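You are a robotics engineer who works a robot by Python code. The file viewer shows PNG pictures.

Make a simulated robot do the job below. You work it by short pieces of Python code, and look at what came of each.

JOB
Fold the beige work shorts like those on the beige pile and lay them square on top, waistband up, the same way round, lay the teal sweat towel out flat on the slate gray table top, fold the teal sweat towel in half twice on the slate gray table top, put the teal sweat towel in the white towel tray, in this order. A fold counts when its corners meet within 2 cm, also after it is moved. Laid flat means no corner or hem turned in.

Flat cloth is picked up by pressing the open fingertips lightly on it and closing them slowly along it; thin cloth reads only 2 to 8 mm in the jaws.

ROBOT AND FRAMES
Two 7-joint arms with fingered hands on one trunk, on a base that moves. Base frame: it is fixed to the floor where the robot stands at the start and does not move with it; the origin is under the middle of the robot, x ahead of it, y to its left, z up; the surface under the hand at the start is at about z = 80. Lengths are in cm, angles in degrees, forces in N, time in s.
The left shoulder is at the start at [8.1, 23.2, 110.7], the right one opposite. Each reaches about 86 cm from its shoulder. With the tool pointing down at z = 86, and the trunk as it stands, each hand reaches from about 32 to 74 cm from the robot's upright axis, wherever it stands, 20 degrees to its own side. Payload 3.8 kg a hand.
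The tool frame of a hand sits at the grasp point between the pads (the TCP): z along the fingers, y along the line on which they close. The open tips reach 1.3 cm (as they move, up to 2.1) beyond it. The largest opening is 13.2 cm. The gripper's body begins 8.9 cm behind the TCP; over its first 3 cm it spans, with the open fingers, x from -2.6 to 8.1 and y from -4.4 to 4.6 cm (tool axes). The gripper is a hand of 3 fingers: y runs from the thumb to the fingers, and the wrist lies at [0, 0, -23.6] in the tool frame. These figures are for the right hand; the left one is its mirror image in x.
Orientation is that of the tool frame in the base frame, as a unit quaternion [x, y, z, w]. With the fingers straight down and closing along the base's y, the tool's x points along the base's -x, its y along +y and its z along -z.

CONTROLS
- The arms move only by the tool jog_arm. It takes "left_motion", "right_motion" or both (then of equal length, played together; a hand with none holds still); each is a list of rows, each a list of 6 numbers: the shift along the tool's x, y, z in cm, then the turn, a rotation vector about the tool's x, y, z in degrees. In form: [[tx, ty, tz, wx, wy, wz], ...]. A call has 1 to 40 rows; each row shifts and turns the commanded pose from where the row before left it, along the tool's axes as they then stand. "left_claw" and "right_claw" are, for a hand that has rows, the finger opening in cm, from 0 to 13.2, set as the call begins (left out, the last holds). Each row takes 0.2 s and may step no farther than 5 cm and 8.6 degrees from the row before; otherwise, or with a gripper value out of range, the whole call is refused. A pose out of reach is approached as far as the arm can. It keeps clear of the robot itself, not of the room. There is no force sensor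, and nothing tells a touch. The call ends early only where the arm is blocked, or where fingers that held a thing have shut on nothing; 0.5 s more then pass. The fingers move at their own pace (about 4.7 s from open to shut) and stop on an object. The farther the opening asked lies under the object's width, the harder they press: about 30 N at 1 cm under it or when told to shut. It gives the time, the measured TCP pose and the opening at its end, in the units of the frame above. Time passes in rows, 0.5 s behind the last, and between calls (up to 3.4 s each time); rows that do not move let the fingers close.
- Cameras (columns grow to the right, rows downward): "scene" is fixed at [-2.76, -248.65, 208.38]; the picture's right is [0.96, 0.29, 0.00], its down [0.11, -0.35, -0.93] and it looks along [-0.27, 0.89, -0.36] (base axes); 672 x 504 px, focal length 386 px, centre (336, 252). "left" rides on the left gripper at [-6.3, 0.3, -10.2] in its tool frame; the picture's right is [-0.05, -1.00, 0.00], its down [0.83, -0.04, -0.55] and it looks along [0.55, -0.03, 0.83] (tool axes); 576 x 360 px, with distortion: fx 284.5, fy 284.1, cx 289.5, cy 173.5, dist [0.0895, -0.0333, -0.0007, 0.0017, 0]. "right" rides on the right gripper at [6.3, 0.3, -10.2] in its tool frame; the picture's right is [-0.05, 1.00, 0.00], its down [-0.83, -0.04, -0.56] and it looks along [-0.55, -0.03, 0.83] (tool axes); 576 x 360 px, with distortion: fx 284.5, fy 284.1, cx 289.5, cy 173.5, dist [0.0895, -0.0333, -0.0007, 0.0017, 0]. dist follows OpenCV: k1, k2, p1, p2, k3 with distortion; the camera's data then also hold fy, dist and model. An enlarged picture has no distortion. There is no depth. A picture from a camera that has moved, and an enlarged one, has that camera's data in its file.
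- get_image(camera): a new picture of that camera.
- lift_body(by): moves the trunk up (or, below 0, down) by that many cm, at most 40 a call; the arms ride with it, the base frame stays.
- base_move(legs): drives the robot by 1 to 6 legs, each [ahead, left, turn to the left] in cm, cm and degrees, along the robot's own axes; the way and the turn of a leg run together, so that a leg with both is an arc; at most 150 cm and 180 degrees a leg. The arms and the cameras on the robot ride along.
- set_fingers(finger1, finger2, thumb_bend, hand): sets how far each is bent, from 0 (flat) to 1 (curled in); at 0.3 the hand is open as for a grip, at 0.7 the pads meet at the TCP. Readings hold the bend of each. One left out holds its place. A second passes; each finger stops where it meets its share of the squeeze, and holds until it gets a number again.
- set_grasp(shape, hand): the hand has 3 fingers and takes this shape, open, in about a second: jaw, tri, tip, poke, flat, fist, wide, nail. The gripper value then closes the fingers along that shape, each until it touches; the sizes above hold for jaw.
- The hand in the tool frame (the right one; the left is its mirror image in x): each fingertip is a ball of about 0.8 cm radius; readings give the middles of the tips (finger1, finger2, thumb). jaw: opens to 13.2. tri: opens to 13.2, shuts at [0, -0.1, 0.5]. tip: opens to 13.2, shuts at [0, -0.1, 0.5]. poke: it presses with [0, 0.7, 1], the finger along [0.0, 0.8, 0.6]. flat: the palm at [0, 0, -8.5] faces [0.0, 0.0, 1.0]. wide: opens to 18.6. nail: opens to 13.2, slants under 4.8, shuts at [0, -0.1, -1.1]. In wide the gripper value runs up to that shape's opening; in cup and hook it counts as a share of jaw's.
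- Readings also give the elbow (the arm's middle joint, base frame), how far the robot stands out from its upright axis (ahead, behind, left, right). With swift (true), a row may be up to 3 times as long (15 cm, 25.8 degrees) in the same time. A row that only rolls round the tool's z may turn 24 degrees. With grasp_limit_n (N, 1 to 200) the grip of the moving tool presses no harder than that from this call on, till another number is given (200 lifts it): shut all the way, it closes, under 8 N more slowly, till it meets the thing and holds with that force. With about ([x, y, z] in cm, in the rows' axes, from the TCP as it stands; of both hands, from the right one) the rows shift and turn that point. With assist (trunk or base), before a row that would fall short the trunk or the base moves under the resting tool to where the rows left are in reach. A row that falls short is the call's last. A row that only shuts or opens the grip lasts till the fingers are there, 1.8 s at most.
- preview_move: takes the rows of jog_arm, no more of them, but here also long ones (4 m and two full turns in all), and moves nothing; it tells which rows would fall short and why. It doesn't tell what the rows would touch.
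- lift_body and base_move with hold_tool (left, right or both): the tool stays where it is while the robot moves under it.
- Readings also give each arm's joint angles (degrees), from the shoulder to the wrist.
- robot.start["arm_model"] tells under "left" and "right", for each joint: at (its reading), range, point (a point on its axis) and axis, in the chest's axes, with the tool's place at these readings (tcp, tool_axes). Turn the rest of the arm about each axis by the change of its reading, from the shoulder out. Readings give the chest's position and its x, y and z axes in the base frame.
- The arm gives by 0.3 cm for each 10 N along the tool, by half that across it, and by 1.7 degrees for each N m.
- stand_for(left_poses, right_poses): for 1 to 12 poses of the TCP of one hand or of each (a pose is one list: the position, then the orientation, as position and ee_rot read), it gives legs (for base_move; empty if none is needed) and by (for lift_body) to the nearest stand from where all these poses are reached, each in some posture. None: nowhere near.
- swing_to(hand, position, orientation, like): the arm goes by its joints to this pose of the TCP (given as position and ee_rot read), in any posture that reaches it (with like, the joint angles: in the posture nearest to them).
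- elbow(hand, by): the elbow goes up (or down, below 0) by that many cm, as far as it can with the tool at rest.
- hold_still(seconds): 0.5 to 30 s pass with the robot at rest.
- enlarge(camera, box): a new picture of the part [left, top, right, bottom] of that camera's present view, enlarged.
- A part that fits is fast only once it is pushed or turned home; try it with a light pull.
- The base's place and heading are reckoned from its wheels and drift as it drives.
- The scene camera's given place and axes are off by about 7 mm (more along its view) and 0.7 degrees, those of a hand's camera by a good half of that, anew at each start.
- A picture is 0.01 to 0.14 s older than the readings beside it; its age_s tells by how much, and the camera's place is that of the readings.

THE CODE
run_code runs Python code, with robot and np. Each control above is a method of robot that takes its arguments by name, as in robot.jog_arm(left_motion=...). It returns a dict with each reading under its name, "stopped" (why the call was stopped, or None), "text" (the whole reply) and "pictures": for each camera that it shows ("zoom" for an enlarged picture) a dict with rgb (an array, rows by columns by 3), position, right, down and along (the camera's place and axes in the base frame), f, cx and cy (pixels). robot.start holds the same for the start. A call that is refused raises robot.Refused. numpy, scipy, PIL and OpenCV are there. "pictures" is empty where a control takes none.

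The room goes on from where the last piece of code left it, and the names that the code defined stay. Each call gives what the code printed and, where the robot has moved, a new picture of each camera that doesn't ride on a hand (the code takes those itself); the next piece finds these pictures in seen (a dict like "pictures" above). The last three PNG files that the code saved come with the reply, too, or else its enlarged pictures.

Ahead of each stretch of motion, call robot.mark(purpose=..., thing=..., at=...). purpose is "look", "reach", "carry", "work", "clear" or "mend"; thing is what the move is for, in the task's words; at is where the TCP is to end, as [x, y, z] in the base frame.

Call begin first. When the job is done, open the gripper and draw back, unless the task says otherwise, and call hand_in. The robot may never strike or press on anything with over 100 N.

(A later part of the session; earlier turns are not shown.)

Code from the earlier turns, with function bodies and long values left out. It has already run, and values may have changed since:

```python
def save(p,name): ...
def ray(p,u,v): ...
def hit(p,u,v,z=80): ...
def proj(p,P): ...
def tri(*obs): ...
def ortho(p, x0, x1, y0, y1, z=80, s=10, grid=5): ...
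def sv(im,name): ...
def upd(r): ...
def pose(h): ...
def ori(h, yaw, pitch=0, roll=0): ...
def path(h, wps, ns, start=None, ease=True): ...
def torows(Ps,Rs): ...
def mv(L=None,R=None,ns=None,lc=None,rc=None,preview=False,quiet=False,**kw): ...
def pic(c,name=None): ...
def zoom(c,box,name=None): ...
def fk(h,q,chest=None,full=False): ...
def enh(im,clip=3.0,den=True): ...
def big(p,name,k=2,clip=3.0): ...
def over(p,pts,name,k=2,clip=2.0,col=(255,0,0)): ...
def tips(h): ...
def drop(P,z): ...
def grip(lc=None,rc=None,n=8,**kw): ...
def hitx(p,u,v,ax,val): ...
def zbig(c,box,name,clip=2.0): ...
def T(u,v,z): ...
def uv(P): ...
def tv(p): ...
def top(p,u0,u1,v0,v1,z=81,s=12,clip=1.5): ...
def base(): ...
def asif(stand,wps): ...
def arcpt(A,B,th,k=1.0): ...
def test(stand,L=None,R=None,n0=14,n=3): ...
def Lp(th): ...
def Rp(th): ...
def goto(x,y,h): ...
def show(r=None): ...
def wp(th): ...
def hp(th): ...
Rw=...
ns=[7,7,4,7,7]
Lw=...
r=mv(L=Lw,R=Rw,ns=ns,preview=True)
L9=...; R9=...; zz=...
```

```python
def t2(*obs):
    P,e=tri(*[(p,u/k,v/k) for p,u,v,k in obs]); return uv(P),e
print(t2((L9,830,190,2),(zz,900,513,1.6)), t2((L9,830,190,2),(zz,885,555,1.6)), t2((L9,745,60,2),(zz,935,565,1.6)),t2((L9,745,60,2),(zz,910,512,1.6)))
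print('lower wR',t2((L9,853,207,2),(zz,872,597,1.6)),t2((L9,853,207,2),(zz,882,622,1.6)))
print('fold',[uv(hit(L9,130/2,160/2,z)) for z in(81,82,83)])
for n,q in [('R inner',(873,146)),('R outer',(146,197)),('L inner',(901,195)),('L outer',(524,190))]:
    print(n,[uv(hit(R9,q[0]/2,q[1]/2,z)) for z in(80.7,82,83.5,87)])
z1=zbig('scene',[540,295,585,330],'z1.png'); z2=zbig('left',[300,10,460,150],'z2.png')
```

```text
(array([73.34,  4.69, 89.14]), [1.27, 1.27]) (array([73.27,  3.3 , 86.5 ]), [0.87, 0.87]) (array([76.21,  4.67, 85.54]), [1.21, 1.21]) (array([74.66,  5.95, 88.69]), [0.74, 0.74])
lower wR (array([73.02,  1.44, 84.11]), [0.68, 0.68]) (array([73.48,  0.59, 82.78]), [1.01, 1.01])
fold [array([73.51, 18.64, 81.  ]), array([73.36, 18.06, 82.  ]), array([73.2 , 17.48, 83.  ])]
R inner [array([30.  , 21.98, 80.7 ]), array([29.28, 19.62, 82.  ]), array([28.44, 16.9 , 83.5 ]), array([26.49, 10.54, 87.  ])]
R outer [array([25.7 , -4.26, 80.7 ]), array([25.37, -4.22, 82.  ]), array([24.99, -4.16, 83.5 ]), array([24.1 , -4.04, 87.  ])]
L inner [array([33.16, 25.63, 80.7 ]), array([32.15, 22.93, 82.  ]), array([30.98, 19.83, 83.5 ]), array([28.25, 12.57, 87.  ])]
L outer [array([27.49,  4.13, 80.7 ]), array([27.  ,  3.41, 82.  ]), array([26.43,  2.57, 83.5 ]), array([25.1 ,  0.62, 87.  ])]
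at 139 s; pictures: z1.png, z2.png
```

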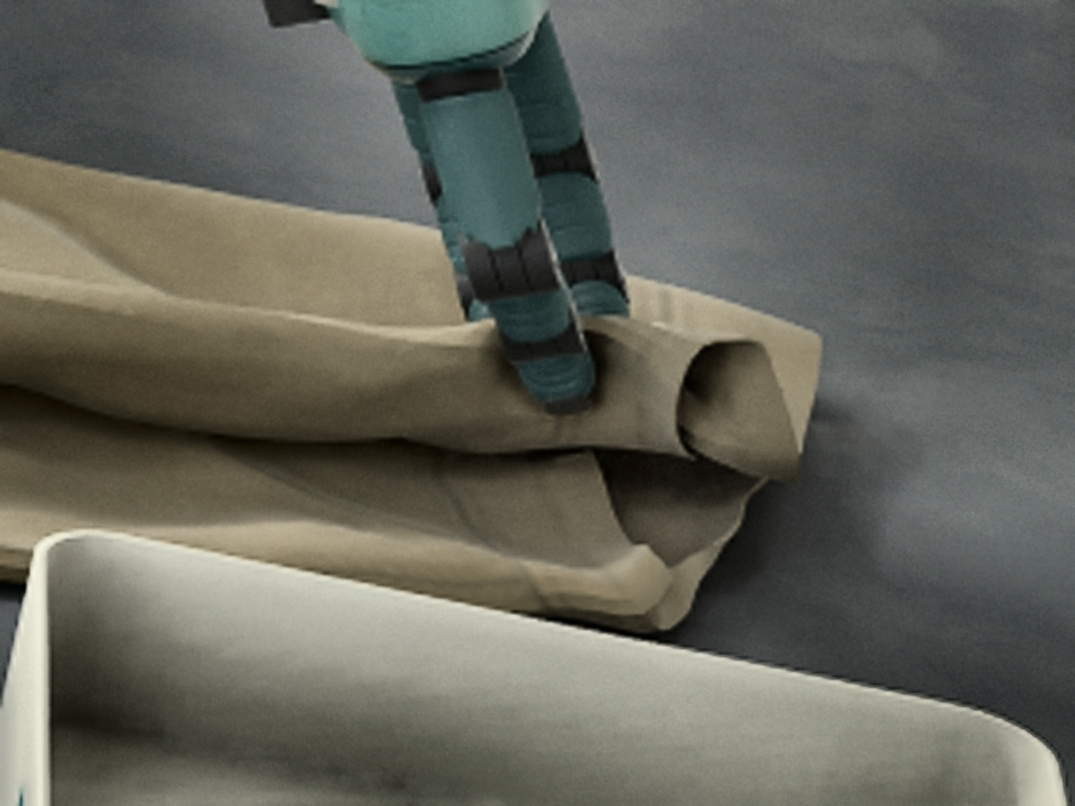

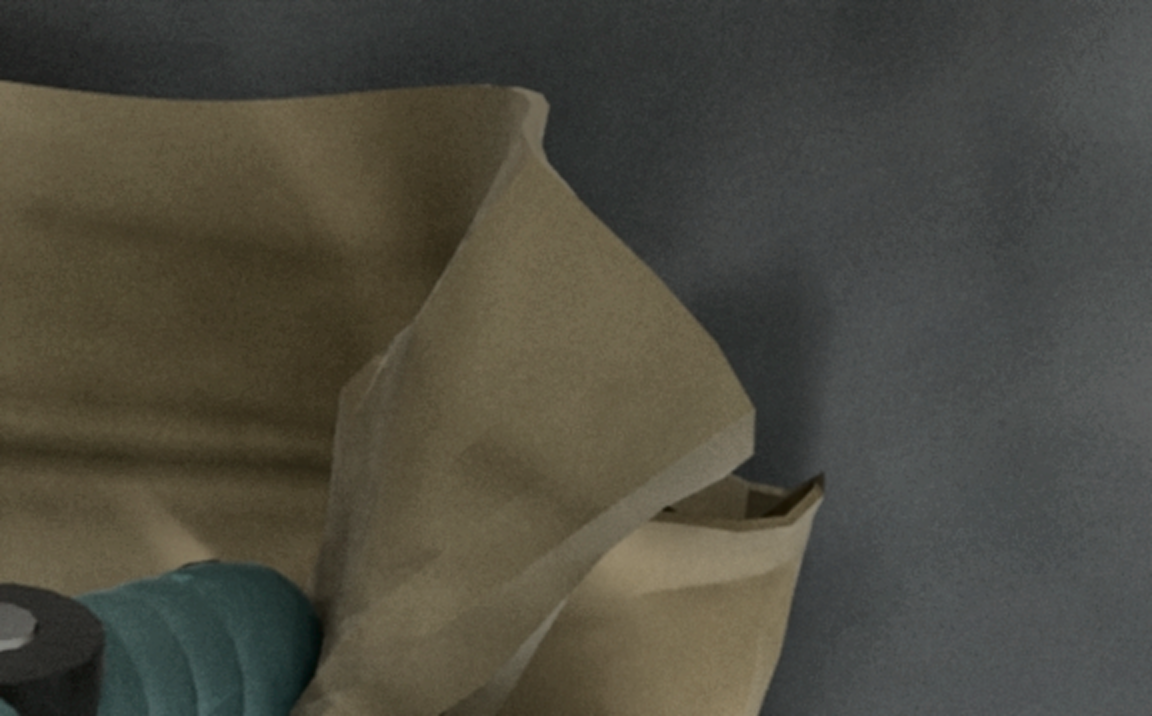

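```python
robot.mark(purpose='work',thing='fold the beige work shorts leg on leg',at=list(T(28.3,0,84.5)))
mv(L=[(T(69.8,6.0,83.8),ori('left',171,-28,5))],R=[(T(28.3,0.0,84.6),None)],ns=[5])
robot.mark(purpose='clear',thing='beige work shorts',at=list(T(27,-6,95)))
Lw=[(T(69.8,4.3,83.9),ori('left',171,-30,7)),(T(69.8,2.0,84.8),ori('left',171,-32,10)),(T(67,3,94),ori('left',171,-28,10))]
Rw=[(T(28.3,-1.0,85.0),None),(T(28.3,-3,86.2),None),(T(28,-3,96),ori('right',-9,0,22))]
r=mv(L=Lw,R=Rw,ns=[6,4,6],preview=True)
if 'every row is in reach' in r['text']:
    mv(L=Lw,R=Rw,ns=[6,4,6],lc=6,rc=5)
    L9=pic('left'); R9=pic('right')
    over(L9,[],'l.png'); over(R9,[],'r.png'); zz=zbig('scene',[470,255,590,340],'z.png')
```

```text
left uvz [69.71  6.   83.81] y [ 0.05  1.   -0.07] z [ 0.46 -0.09 -0.88] w 1.02 j [125.4, 10.4, -115.4, 37.5, -76.4, 55.3, -21.0]
right uvz [28.31 -0.14 84.55] y [0.   0.81 0.58] z [ 0.01  0.58 -0.81] w 0.13 j [98.2, 104.4, -91.5, 131.7, 126.2, -49.1, -75.5]
t 140.0 stopped None base [6.11, 28.38, -22.9]
left_motion 16 max step 2.14 turn 0.90
right_motion 16 max step 2.14 turn 2.28
every row is in reach
left fingertips at the last pose, as now bent (base frame): [[68.1, -7.8, 94.5], [66.0, -7.4, 93.4], [66.6, -9.2, 94.2]]
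right fingertips at the last pose, as now bent (base frame): [[26.0, -6.5, 95.7], [28.4, -6.9, 95.6], [27.0, -8.1, 95.3]]
left uvz [67.31  3.15 94.13] y [ 0.08  0.99 -0.15] z [ 0.48 -0.17 -0.86] w 6.05 j [137.3, 15.4, -114.0, 47.5, -71.9, 56.4, -18.0]
right uvz [27.85 -2.98 95.95] y [0.   0.93 0.38] z [-0.01  0.38 -0.93] w 5.06 j [111.0, 109.7, -75.0, 133.0, 127.4, -74.7, -58.1]
t 143.6 stopped None base [6.11, 28.38, -22.9]
at 144 s; pictures: scene, l.png, r.png, z.png
```

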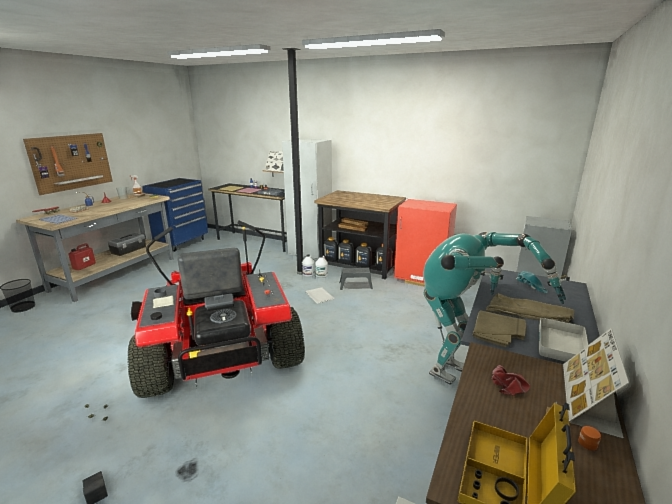

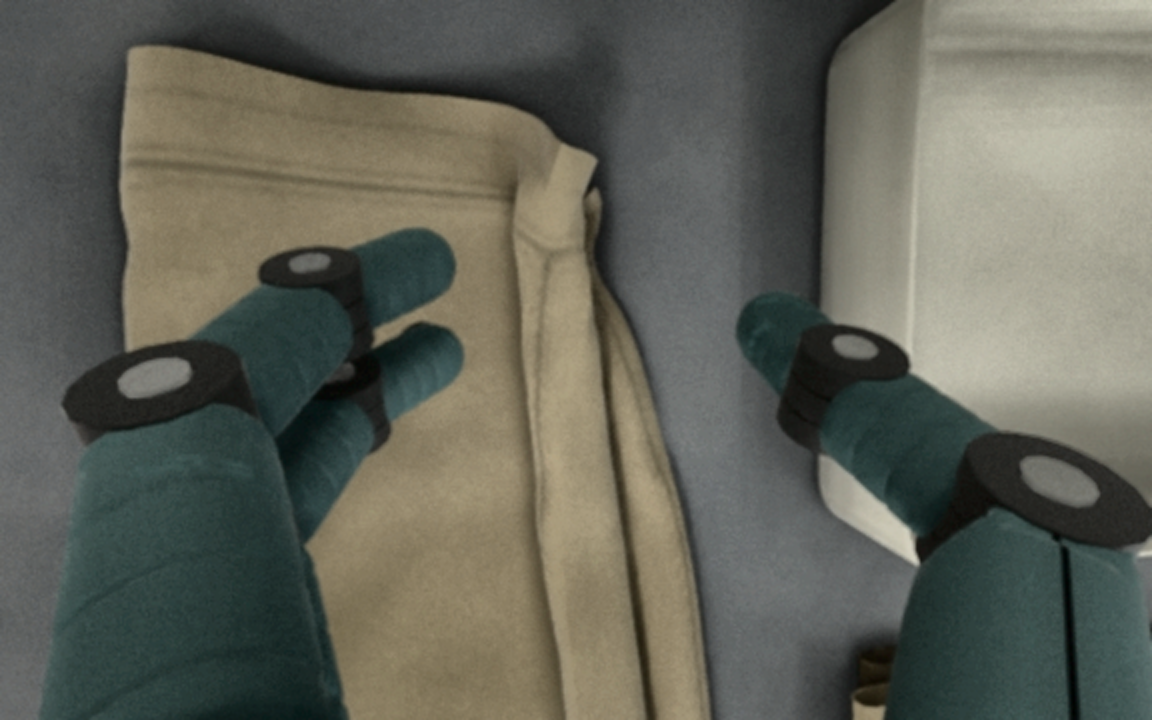

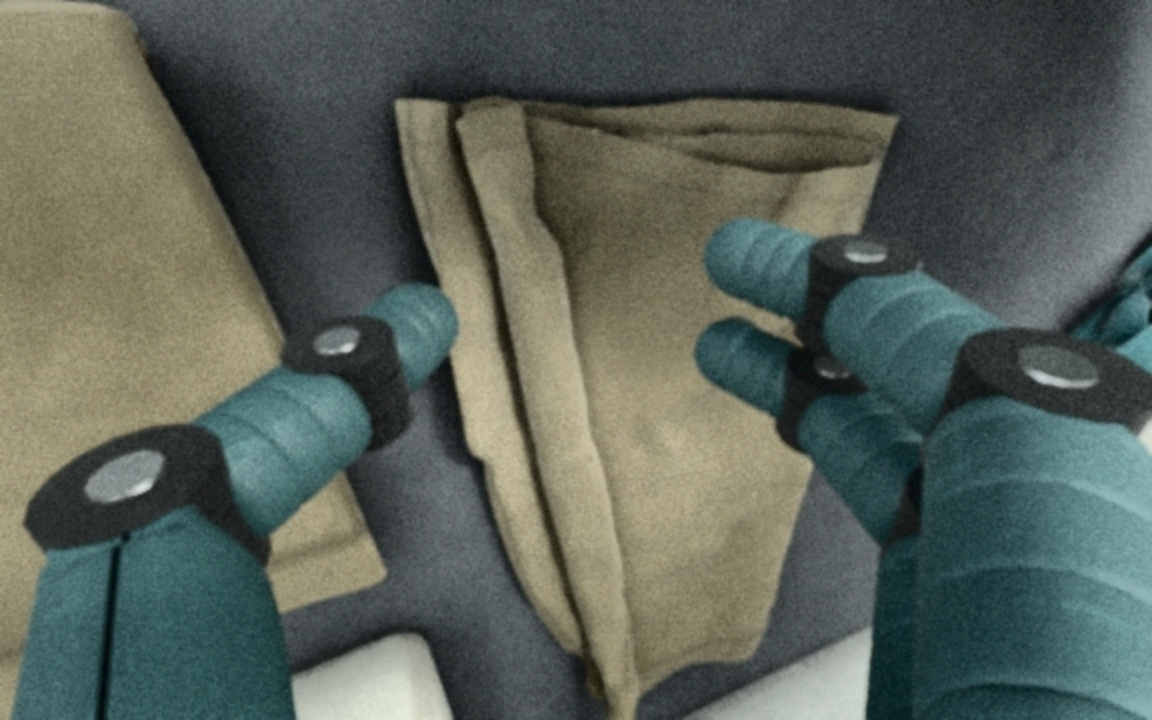

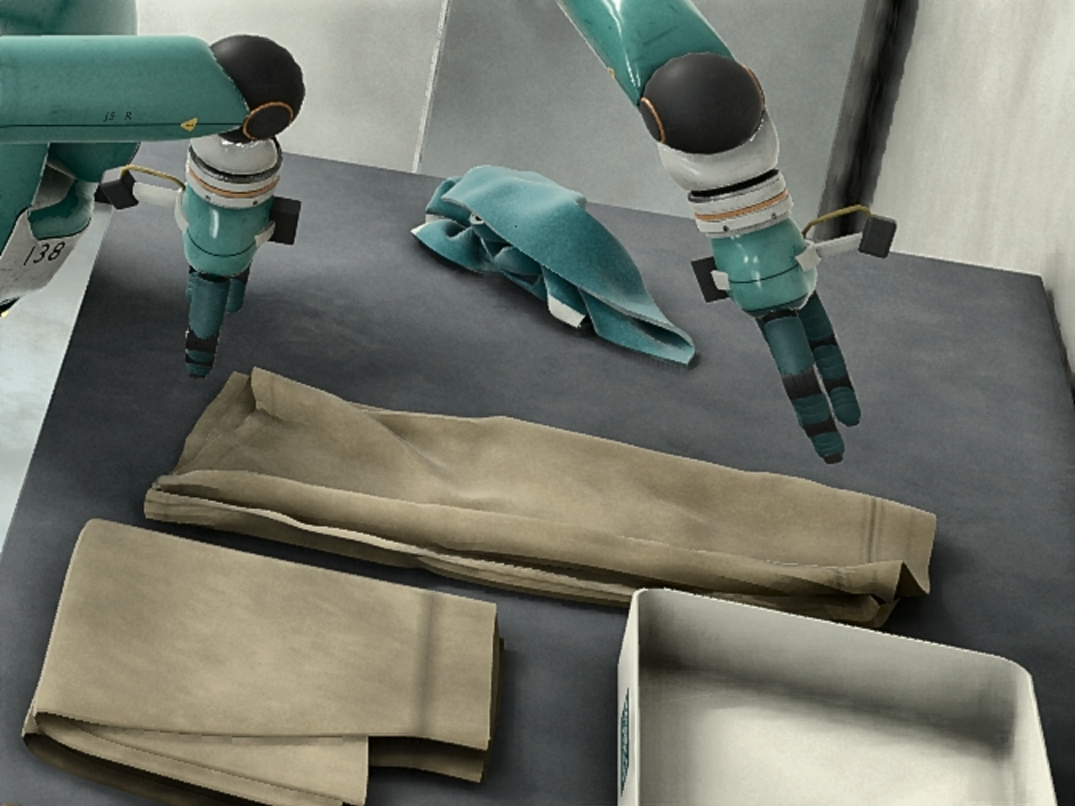

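```python
z1=zbig('right',[180,30,340,130],'z1.png'); z2=zbig('left',[210,45,370,165],'z2.png')
a=zoom('scene',[474,288,524,325]); b=zoom('scene',[540,295,585,329])
sv(enh(np.hstack([a['rgb'],b['rgb']]),2.0,False),'z3.png')
```

```text
at 144 s; pictures: z1.png, z2.png, z3.png
```

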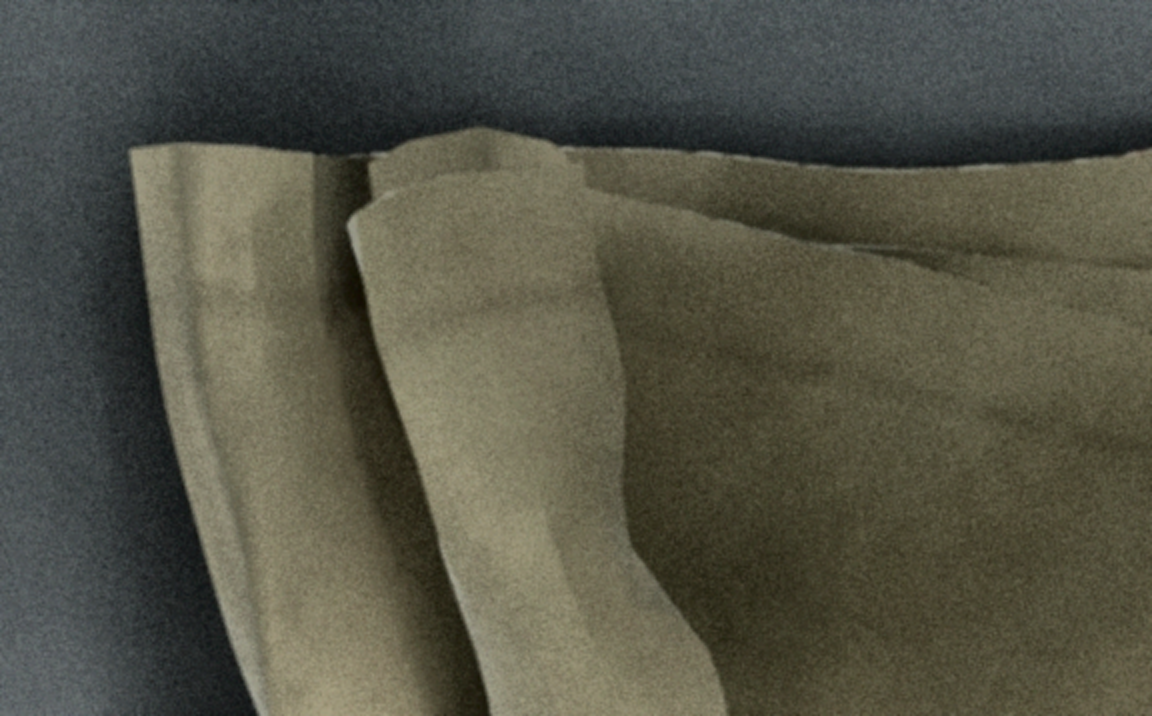

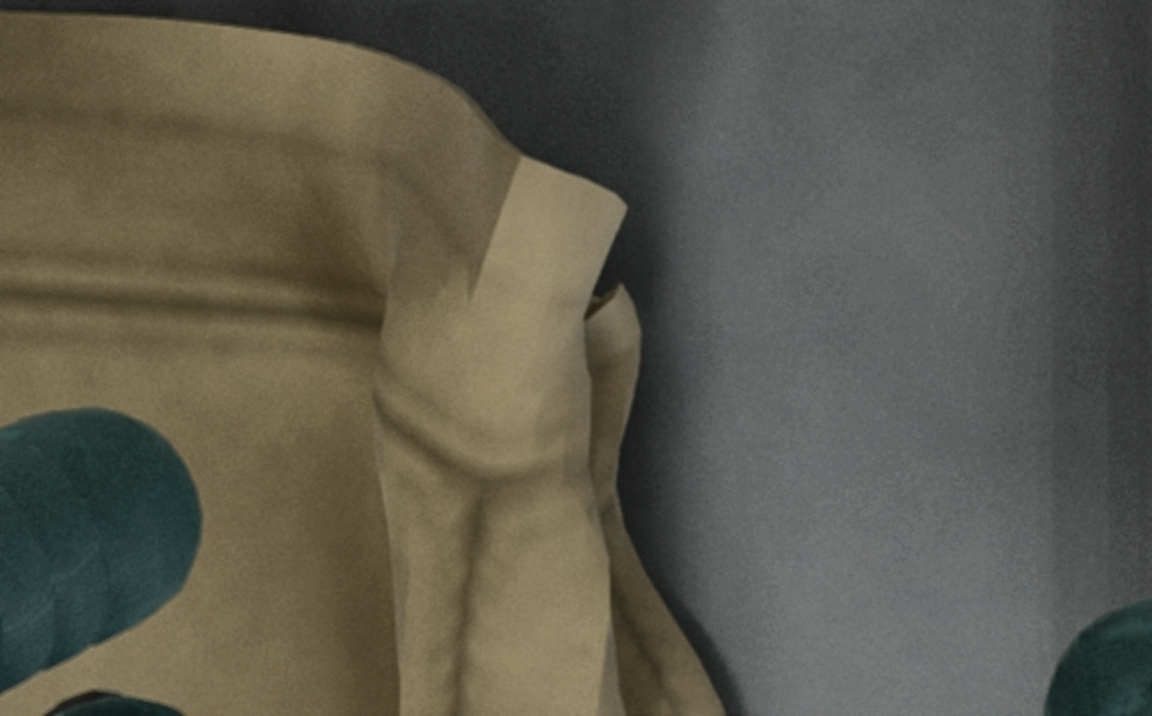

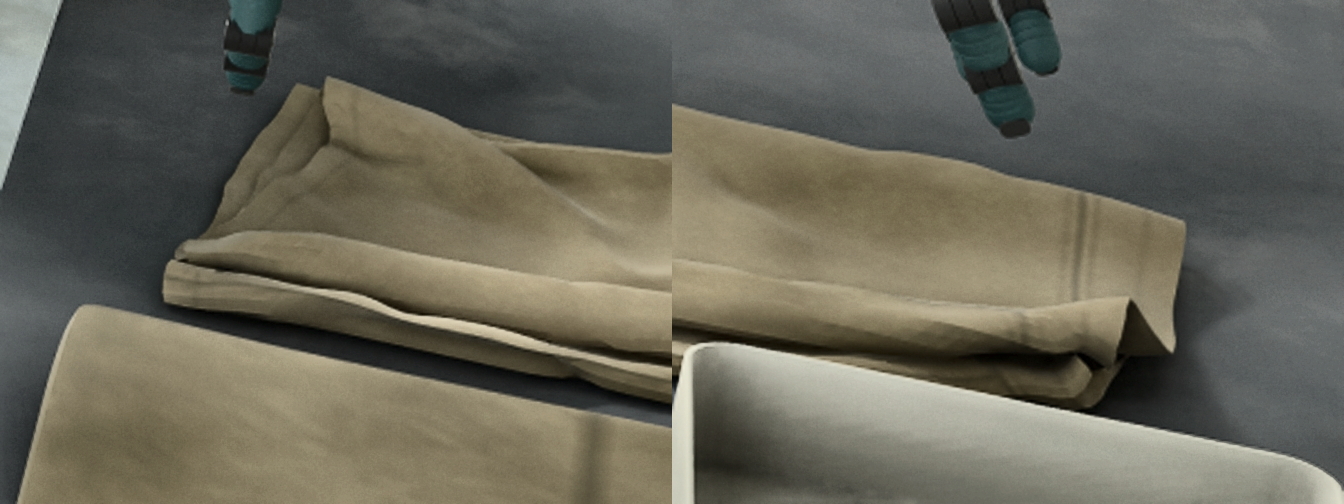

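```python
sv(np.hstack([top(R9,20,80,-12,28,z=82.5,s=13),top(L9,20,80,-12,28,z=82.5,s=13)]),'o1.png')
Lt=[(T(40,17,92),ori('left',-99,15,0)),(T(40,17,82),ori('left',-99,15,0)),(T(40,17,82),ori('left',-99,15,0)),(T(50,17,90),ori('left',-99,15,0)),(T(63,15,82),ori('left',-99,15,0)),(T(63,15,82),ori('left',-99,15,0)),(T(74,19,82),ori('left',-9,0,0))]
Rt=[(T(36,5.5,92),ori('right',81,0,0)),(T(36,5.5,82),ori('right',81,0,0)),(T(36,-6,82),ori('right',81,0,0)),(T(50,0,90),ori('right',81,0,0)),(T(63,7,82),ori('right',81,10,0)),(T(63,-3,82),ori('right',81,0,0)),(T(72,2,82),ori('right',-9,0,0))]
for st in [(3,6,-9),(6,5,-9),(8,5,-9)]: test(st,L=Lt,R=Rt,n0=14,n=4)
```

```text
(3, 6, -9) L R ['left hand would fall short: row 38 (row 38: the arm is stretched; short by 2.0 cm and 18.0 degrees; no clear posture reaches the last pose from here; ', 'right hand would fall short: row 37, 38 (row 37: the arm is stretched; short by 0.6 cm and 3.0 degrees; no clear posture reaches the last pose from he']
(6, 5, -9) L R ['every row is in reach']
(8, 5, -9) L R ['every row is in reach']
at 144 s; pictures: scene, o1.png
```

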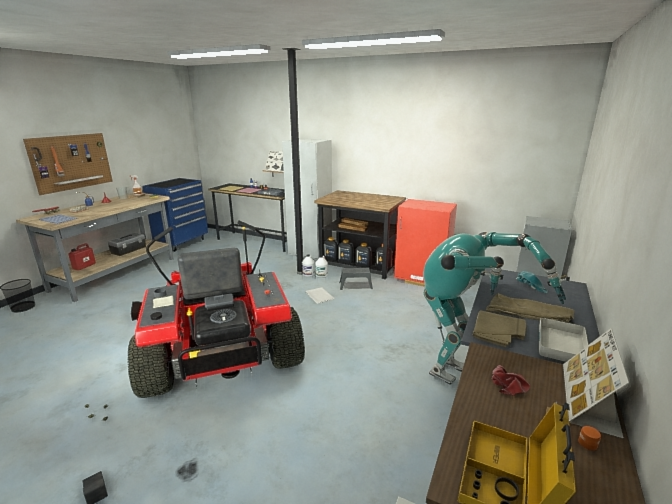

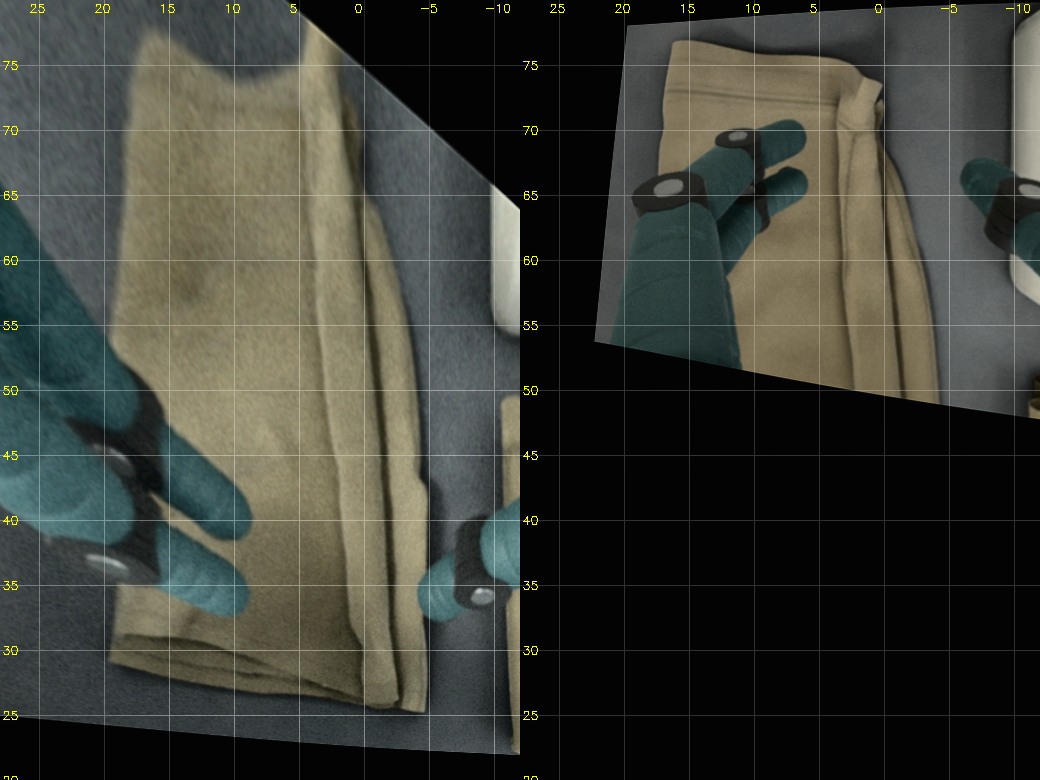

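```python
robot.mark(purpose='mend',thing='rolled side seam of the beige work shorts',at=list(T(35.5,4.5,82.2)))
goto(6.3,5,-9)
Lw=[(T(55,18,97),ori('left',-135,5,0)),(T(40,16.5,89),ori('left',-99,15,0))]
Rw=[(T(32,-10,99),ori('right',35,0,8)),(T(35.5,4.5,89),ori('right',81,0,0))]
r=mv(L=Lw,R=Rw,ns=[10,9],preview=True)
if 'every row is in reach' in r['text']:
    mv(L=Lw,R=Rw,ns=[10,9],lc=13.2,rc=13.2)
    L9=pic('left'); R9=pic('right')
    over(L9,drop(tips('left'),82),'l.png'); over(R9,drop(tips('right'),82),'r.png')
```

```text
left uvz [75.5  -3.08 94.02] y [-0.16  0.97 -0.16] z [ 0.5  -0.06 -0.87] w 6.05 j [137.0, 15.4, -113.6, 46.9, -71.5, 56.7, -18.7]
right uvz [ 38.7  -18.44  96.01] y [-0.22  0.9   0.38] z [-0.1   0.37 -0.93] w 5.06 j [111.0, 109.7, -74.9, 132.9, 127.5, -74.8, -58.1]
t 146.5 stopped None base [6.52, 5.51, -9.2]
left_motion 19 max step 3.84 turn 5.38
right_motion 19 max step 2.62 turn 5.18
every row is in reach
left fingertips at the last pose, as now bent (base frame): [[38.5, 11.8, 88.2], [38.1, 9.5, 88.8], [45.9, 9.5, 88.6]]
right fingertips at the last pose, as now bent (base frame): [[32.3, -1.6, 88.5], [32.7, 0.7, 88.5], [39.1, -1.5, 88.6]]
left uvz [39.95 16.53 89.01] y [-1.  0. -0.] z [ 0.   -0.26 -0.97] w 13.06 j [147.5, 71.6, -119.8, 139.0, -75.8, 44.3, 83.9]
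right uvz [35.46  4.58 88.94] y [-1. -0.  0.] z [-0. -0. -1.] w 13.18 j [106.2, 38.7, -63.1, 131.6, 93.4, -99.0, -64.5]
t 150.7 stopped None base [6.53, 5.49, -9.2]
at 151 s; pictures: scene, l.png, r.png
```

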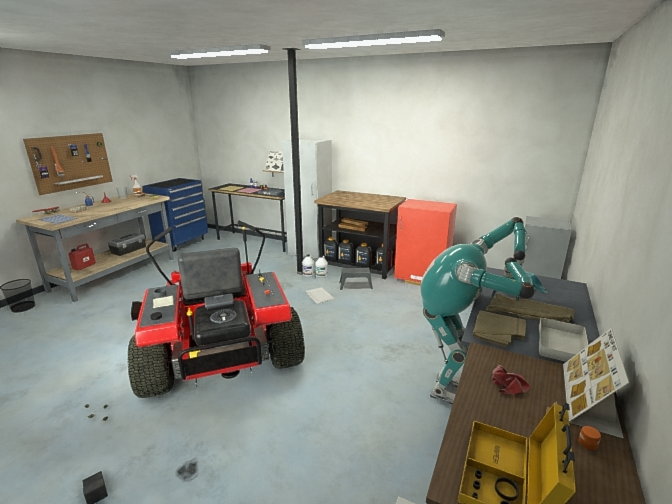

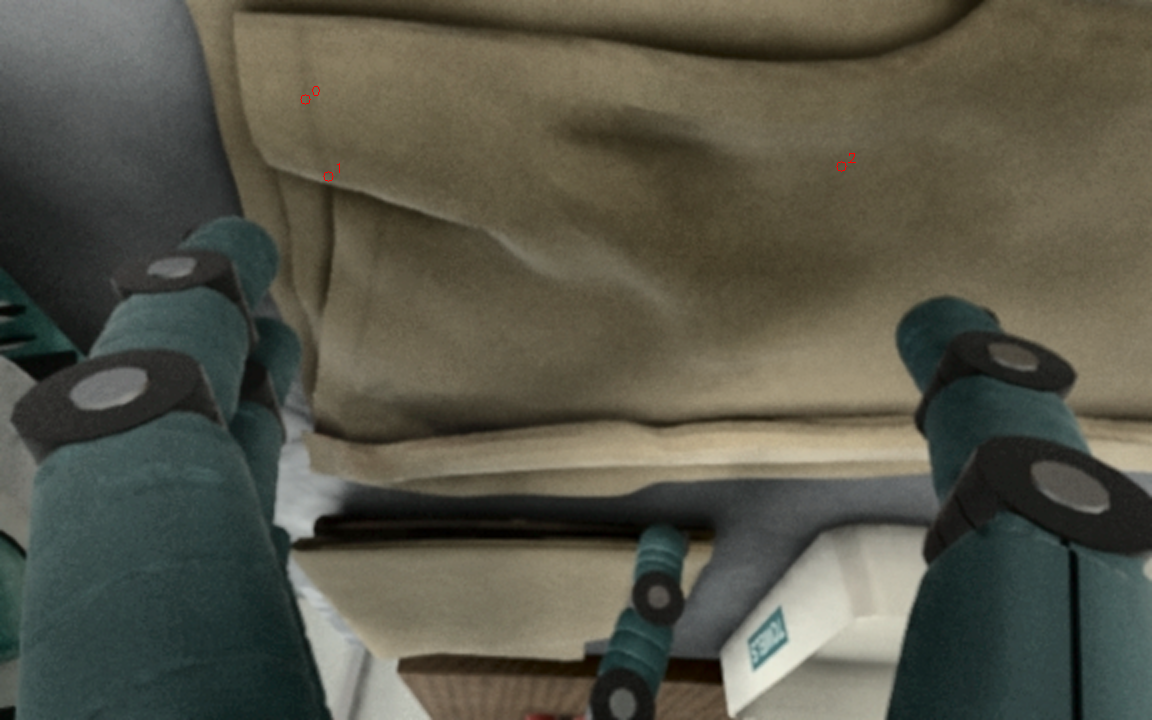

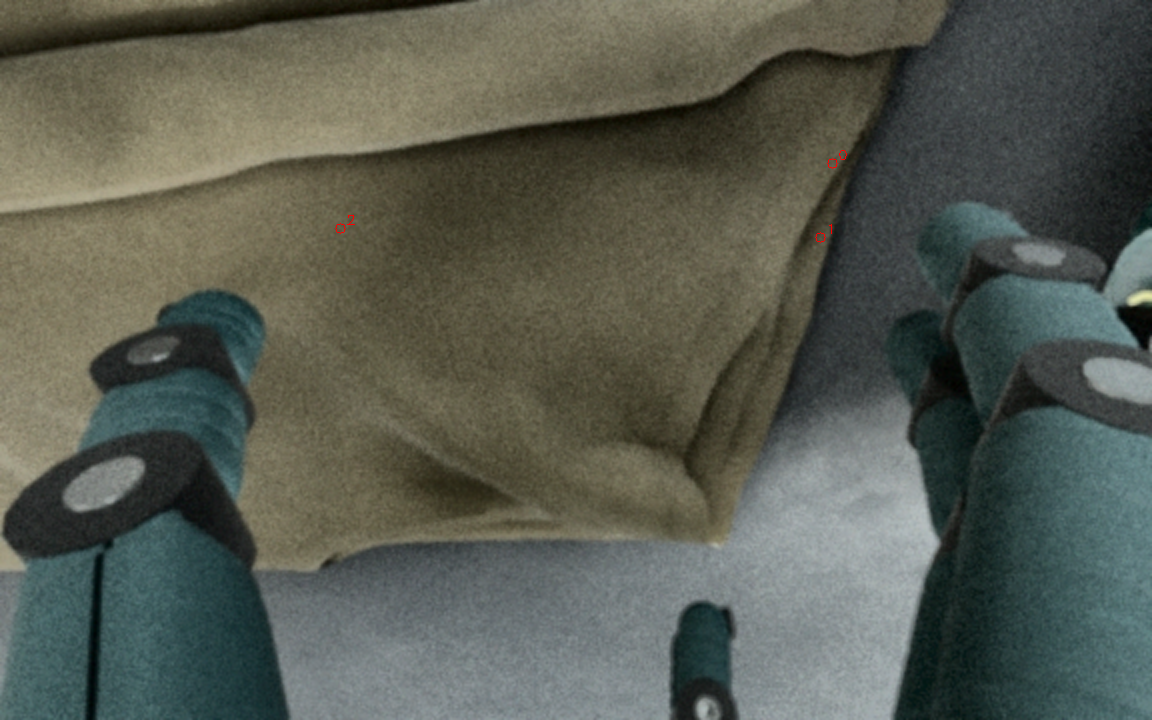

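```python
mv(L=[(T(41.5,16.3,84.5),None),(T(41.5,16.3,82.1),None)],R=[(T(36.7,5,84.5),None),(T(36.7,5,82.1),None)],ns=[3,4])
mv(R=[(T(36.5,-1,82.1),None),(T(36.5,-5.3,82.1),None)],ns=[7,5])
L9=pic('left'); R9=pic('right')
over(L9,[],'l.png'); over(R9,[],'r.png'); zz=zbig('scene',[470,275,580,345],'z.png')
```

```text
left uvz [41.51 16.22 82.1 ] y [-1.    0.01  0.  ] z [-0.   -0.26 -0.97] w 13.06 j [138.1, 64.6, -124.1, 134.8, -89.3, 36.8, 89.5]
right uvz [36.78  4.9  82.17] y [-1.  0.  0.] z [-0. -0. -1.] w 13.18 j [99.3, 37.7, -70.5, 128.9, 81.7, -95.2, -68.5]
t 152.4 stopped None base [6.53, 5.49, -9.2]
left uvz [41.53 16.23 82.11] y [-1.  0.  0.] z [-0.   -0.26 -0.97] w 12.99 j [138.1, 64.6, -124.1, 134.8, -89.3, 36.8, 89.5]
right uvz [36.39 -5.31 82.07] y [-1.  0. -0.] z [ 0. -0. -1.] w 13.12 j [92.7, 58.4, -67.5, 141.9, 82.2, -92.3, -76.5]
t 155.3 stopped None base [6.53, 5.49, -9.2]
at 155 s; pictures: scene, l.png, r.png, z.png
```

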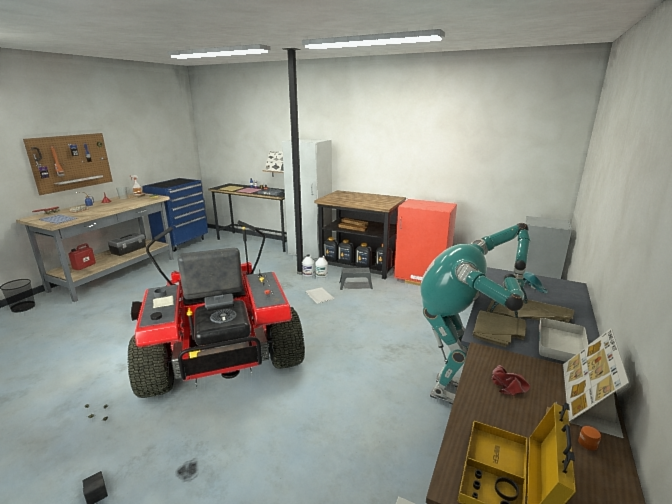

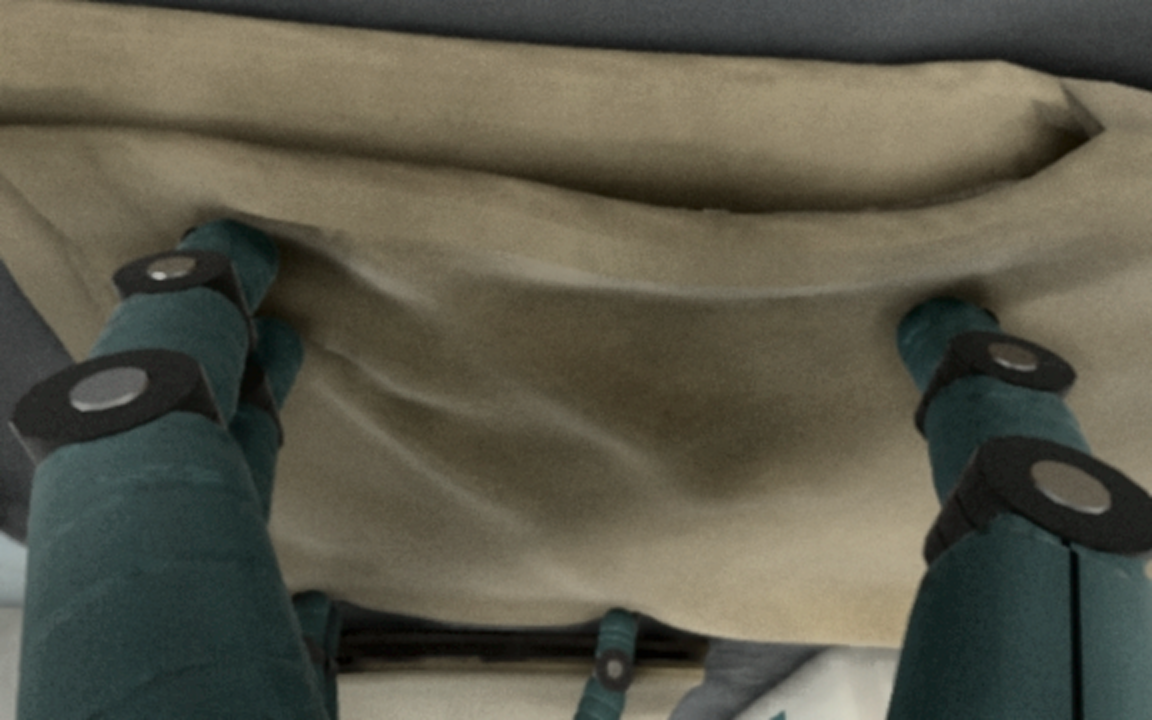

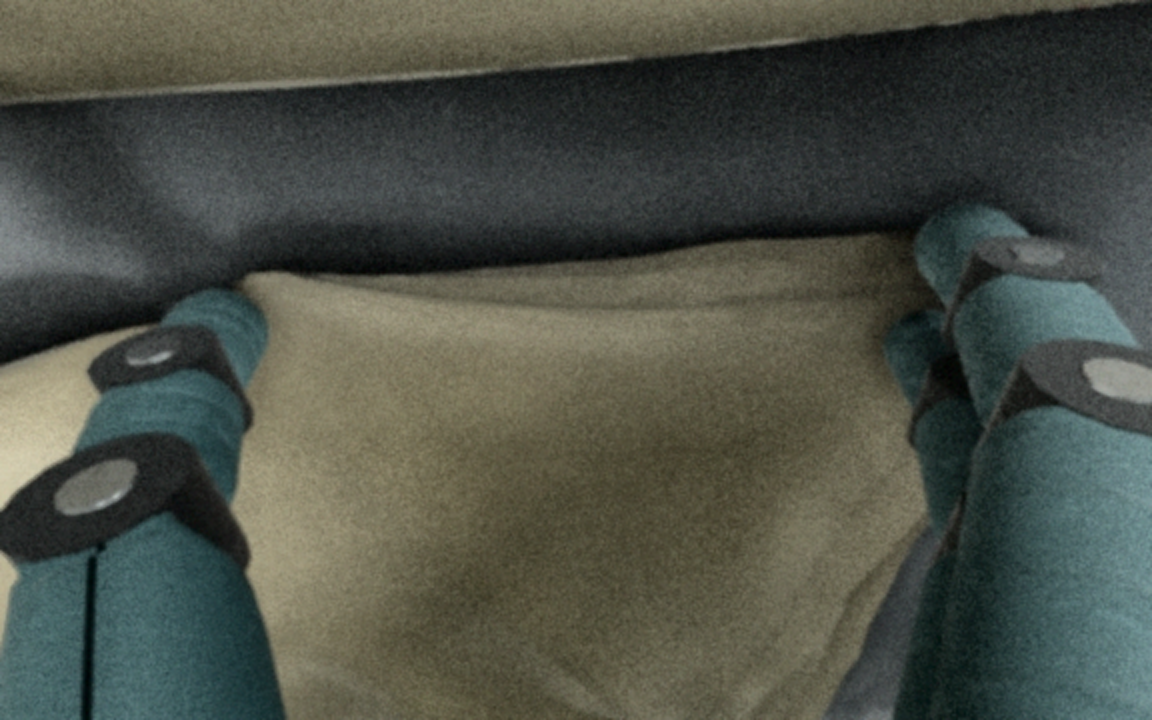

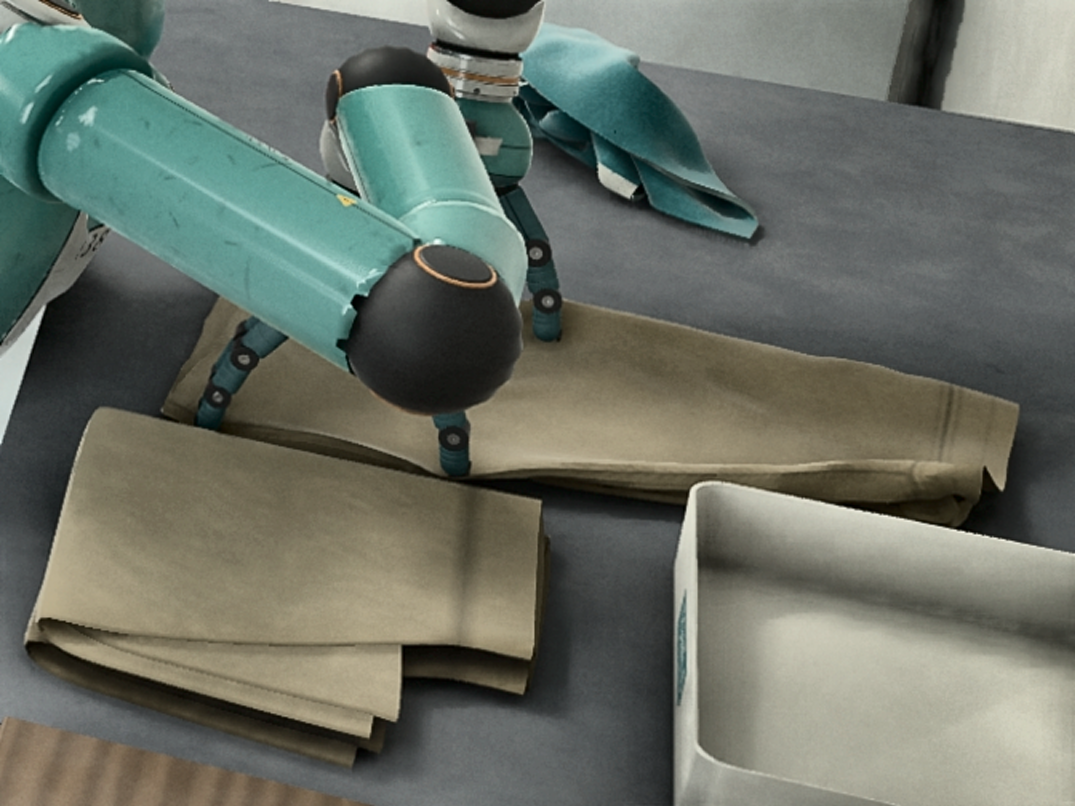

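```python
robot.mark(purpose='mend',thing='rolled side seam of the beige work shorts',at=list(T(63,-1.5,82.2)))
Lw=[(T(42,16.5,88),None),(T(52,17,95),ori('left',-99,12,0))]
Rw=[(T(37,-5.3,88),None),(T(48,-4,96),ori('right',81,0,0))]
mv(L=Lw,R=Rw,ns=[3,6])
L9=pic('left'); R9=pic('right')
over(R9,[],'r.png'); zz=zbig('scene',[470,275,580,345],'z.png')
sv(np.hstack([top(R9,20,80,-12,28,z=82,s=13),top(L9,20,80,-12,28,z=82,s=13)]),'o1.png')
```

```text
left uvz [51.99 17.   95.02] y [-1.    0.   -0.01] z [ 0.   -0.21 -0.98] w 12.99 j [145.7, 67.1, -112.6, 111.5, -57.7, 60.4, 59.9]
right uvz [48.13 -4.06 96.06] y [-1.  0.  0.] z [-0.  0. -1.] w 13.12 j [110.4, 58.9, -59.6, 115.4, 102.1, -100.6, -96.8]
t 157.7 stopped None base [6.52, 5.49, -9.2]
at 158 s; pictures: scene, r.png, z.png, o1.png
```

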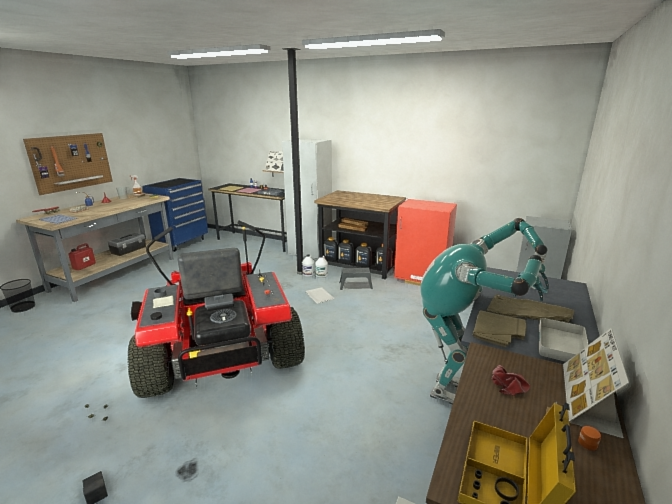

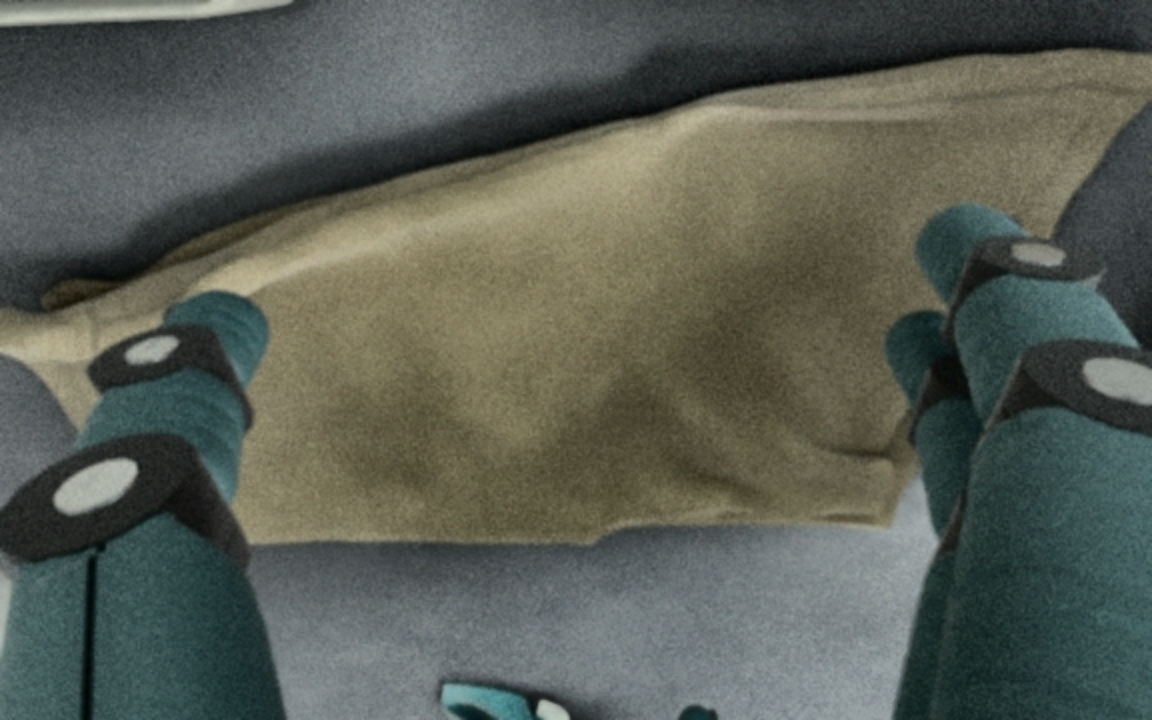

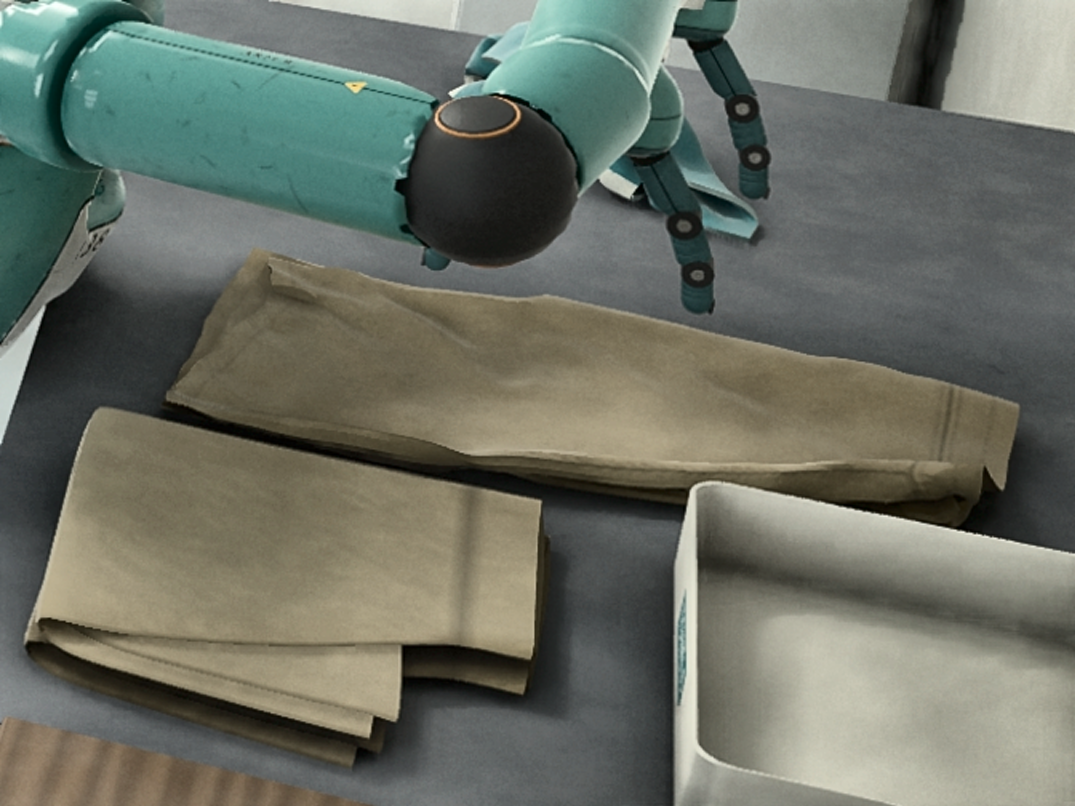

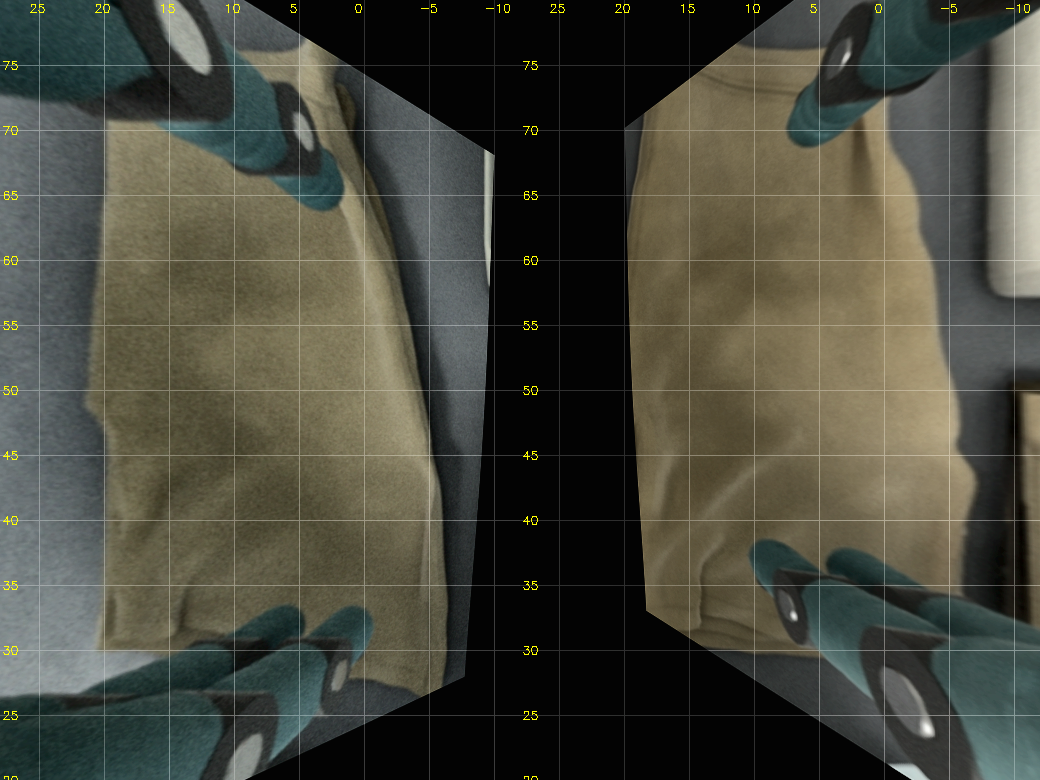

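```python
def Lo(p=0,r=8): return ori('left',171,-p,r)     # p: fingers lean ahead; r: wrist leans outward
def Ro(p=0,r=8): return ori('right',-9,p,r)
print(uv(Lo(30,8).as_matrix()[:,2]),uv(Ro(30,8).as_matrix()[:,2]))
Lw=[(T(73,17,92),Lo(3)),(T(73,16.8,82),Lo(3))]
Rw=[(T(70,2,92),Ro(3)),(T(70,2.2,82),Ro(3))]
r=mv(L=Lw,R=Rw,ns=[14,5],preview=True)
def zl(u,z,p,r=18,vc=-19.5,w=14.6): return (T(u,vc+w/2,z),Lo(p,r)),(T(u,vc-w/2,z),Ro(p,r))
seq=[zl(50,131,65),zl(44,122,60),zl(30,110,50),zl(16,102,40),zl(25,98,30),zl(38,90,15),zl(46.2,86,3,12)]
for ub in(-18,-23):
    st=T(ub,-19.5,0); test((st[0],st[1],-9),L=[s[0] for s in seq],R=[s[1] for s in seq],n0=16,n=4)
```

```text
[ 0.49 -0.14 -0.86] [ 0.5   0.14 -0.86]
left_motion 19 max step 2.71 turn 6.47
right_motion 19 max step 2.68 turn 6.43
every row is in reach
left fingertips at the last pose, as now bent (base frame): [[77.1, 12.5, 80.5], [74.7, 12.8, 80.4], [73.5, -1.9, 82.6]]
right fingertips at the last pose, as now bent (base frame): [[69.5, -1.0, 82.5], [71.8, -1.4, 82.6], [68.4, -15.8, 80.6]]
(np.float64(-20.771334673576693), np.float64(-16.516708385095097), -9) L R ['left hand would fall short: row 26, 27, 28, 29, 30, 31 (row 26: joint 4, 6 at its end (1 is at the shoulder); short by 4.3 cm and 2.0 degrees; another', 'right hand would fall short: row 26, 27, 28, 29, 30, 31 (row 26: joint 4, 6 at its end (1 is at the shoulder); short by 4.8 cm and 2.0 degrees; anothe']
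(np.float64(-25.712476580809458), np.float64(-15.751779203674905), -9) L R ['left hand would fall short: row 27, 28, 29, 30 (row 27: joint 1, 4 at its end (1 is at the shoulder); short by 4.2 cm and 2.0 degrees; another posture', 'right hand would fall short: row 27, 28, 29 (row 27: joint 4 at its end (1 is at the shoulder); short by 3.8 cm and 2.0 degrees; another posture of th']
at 158 s; pictures: scene
```

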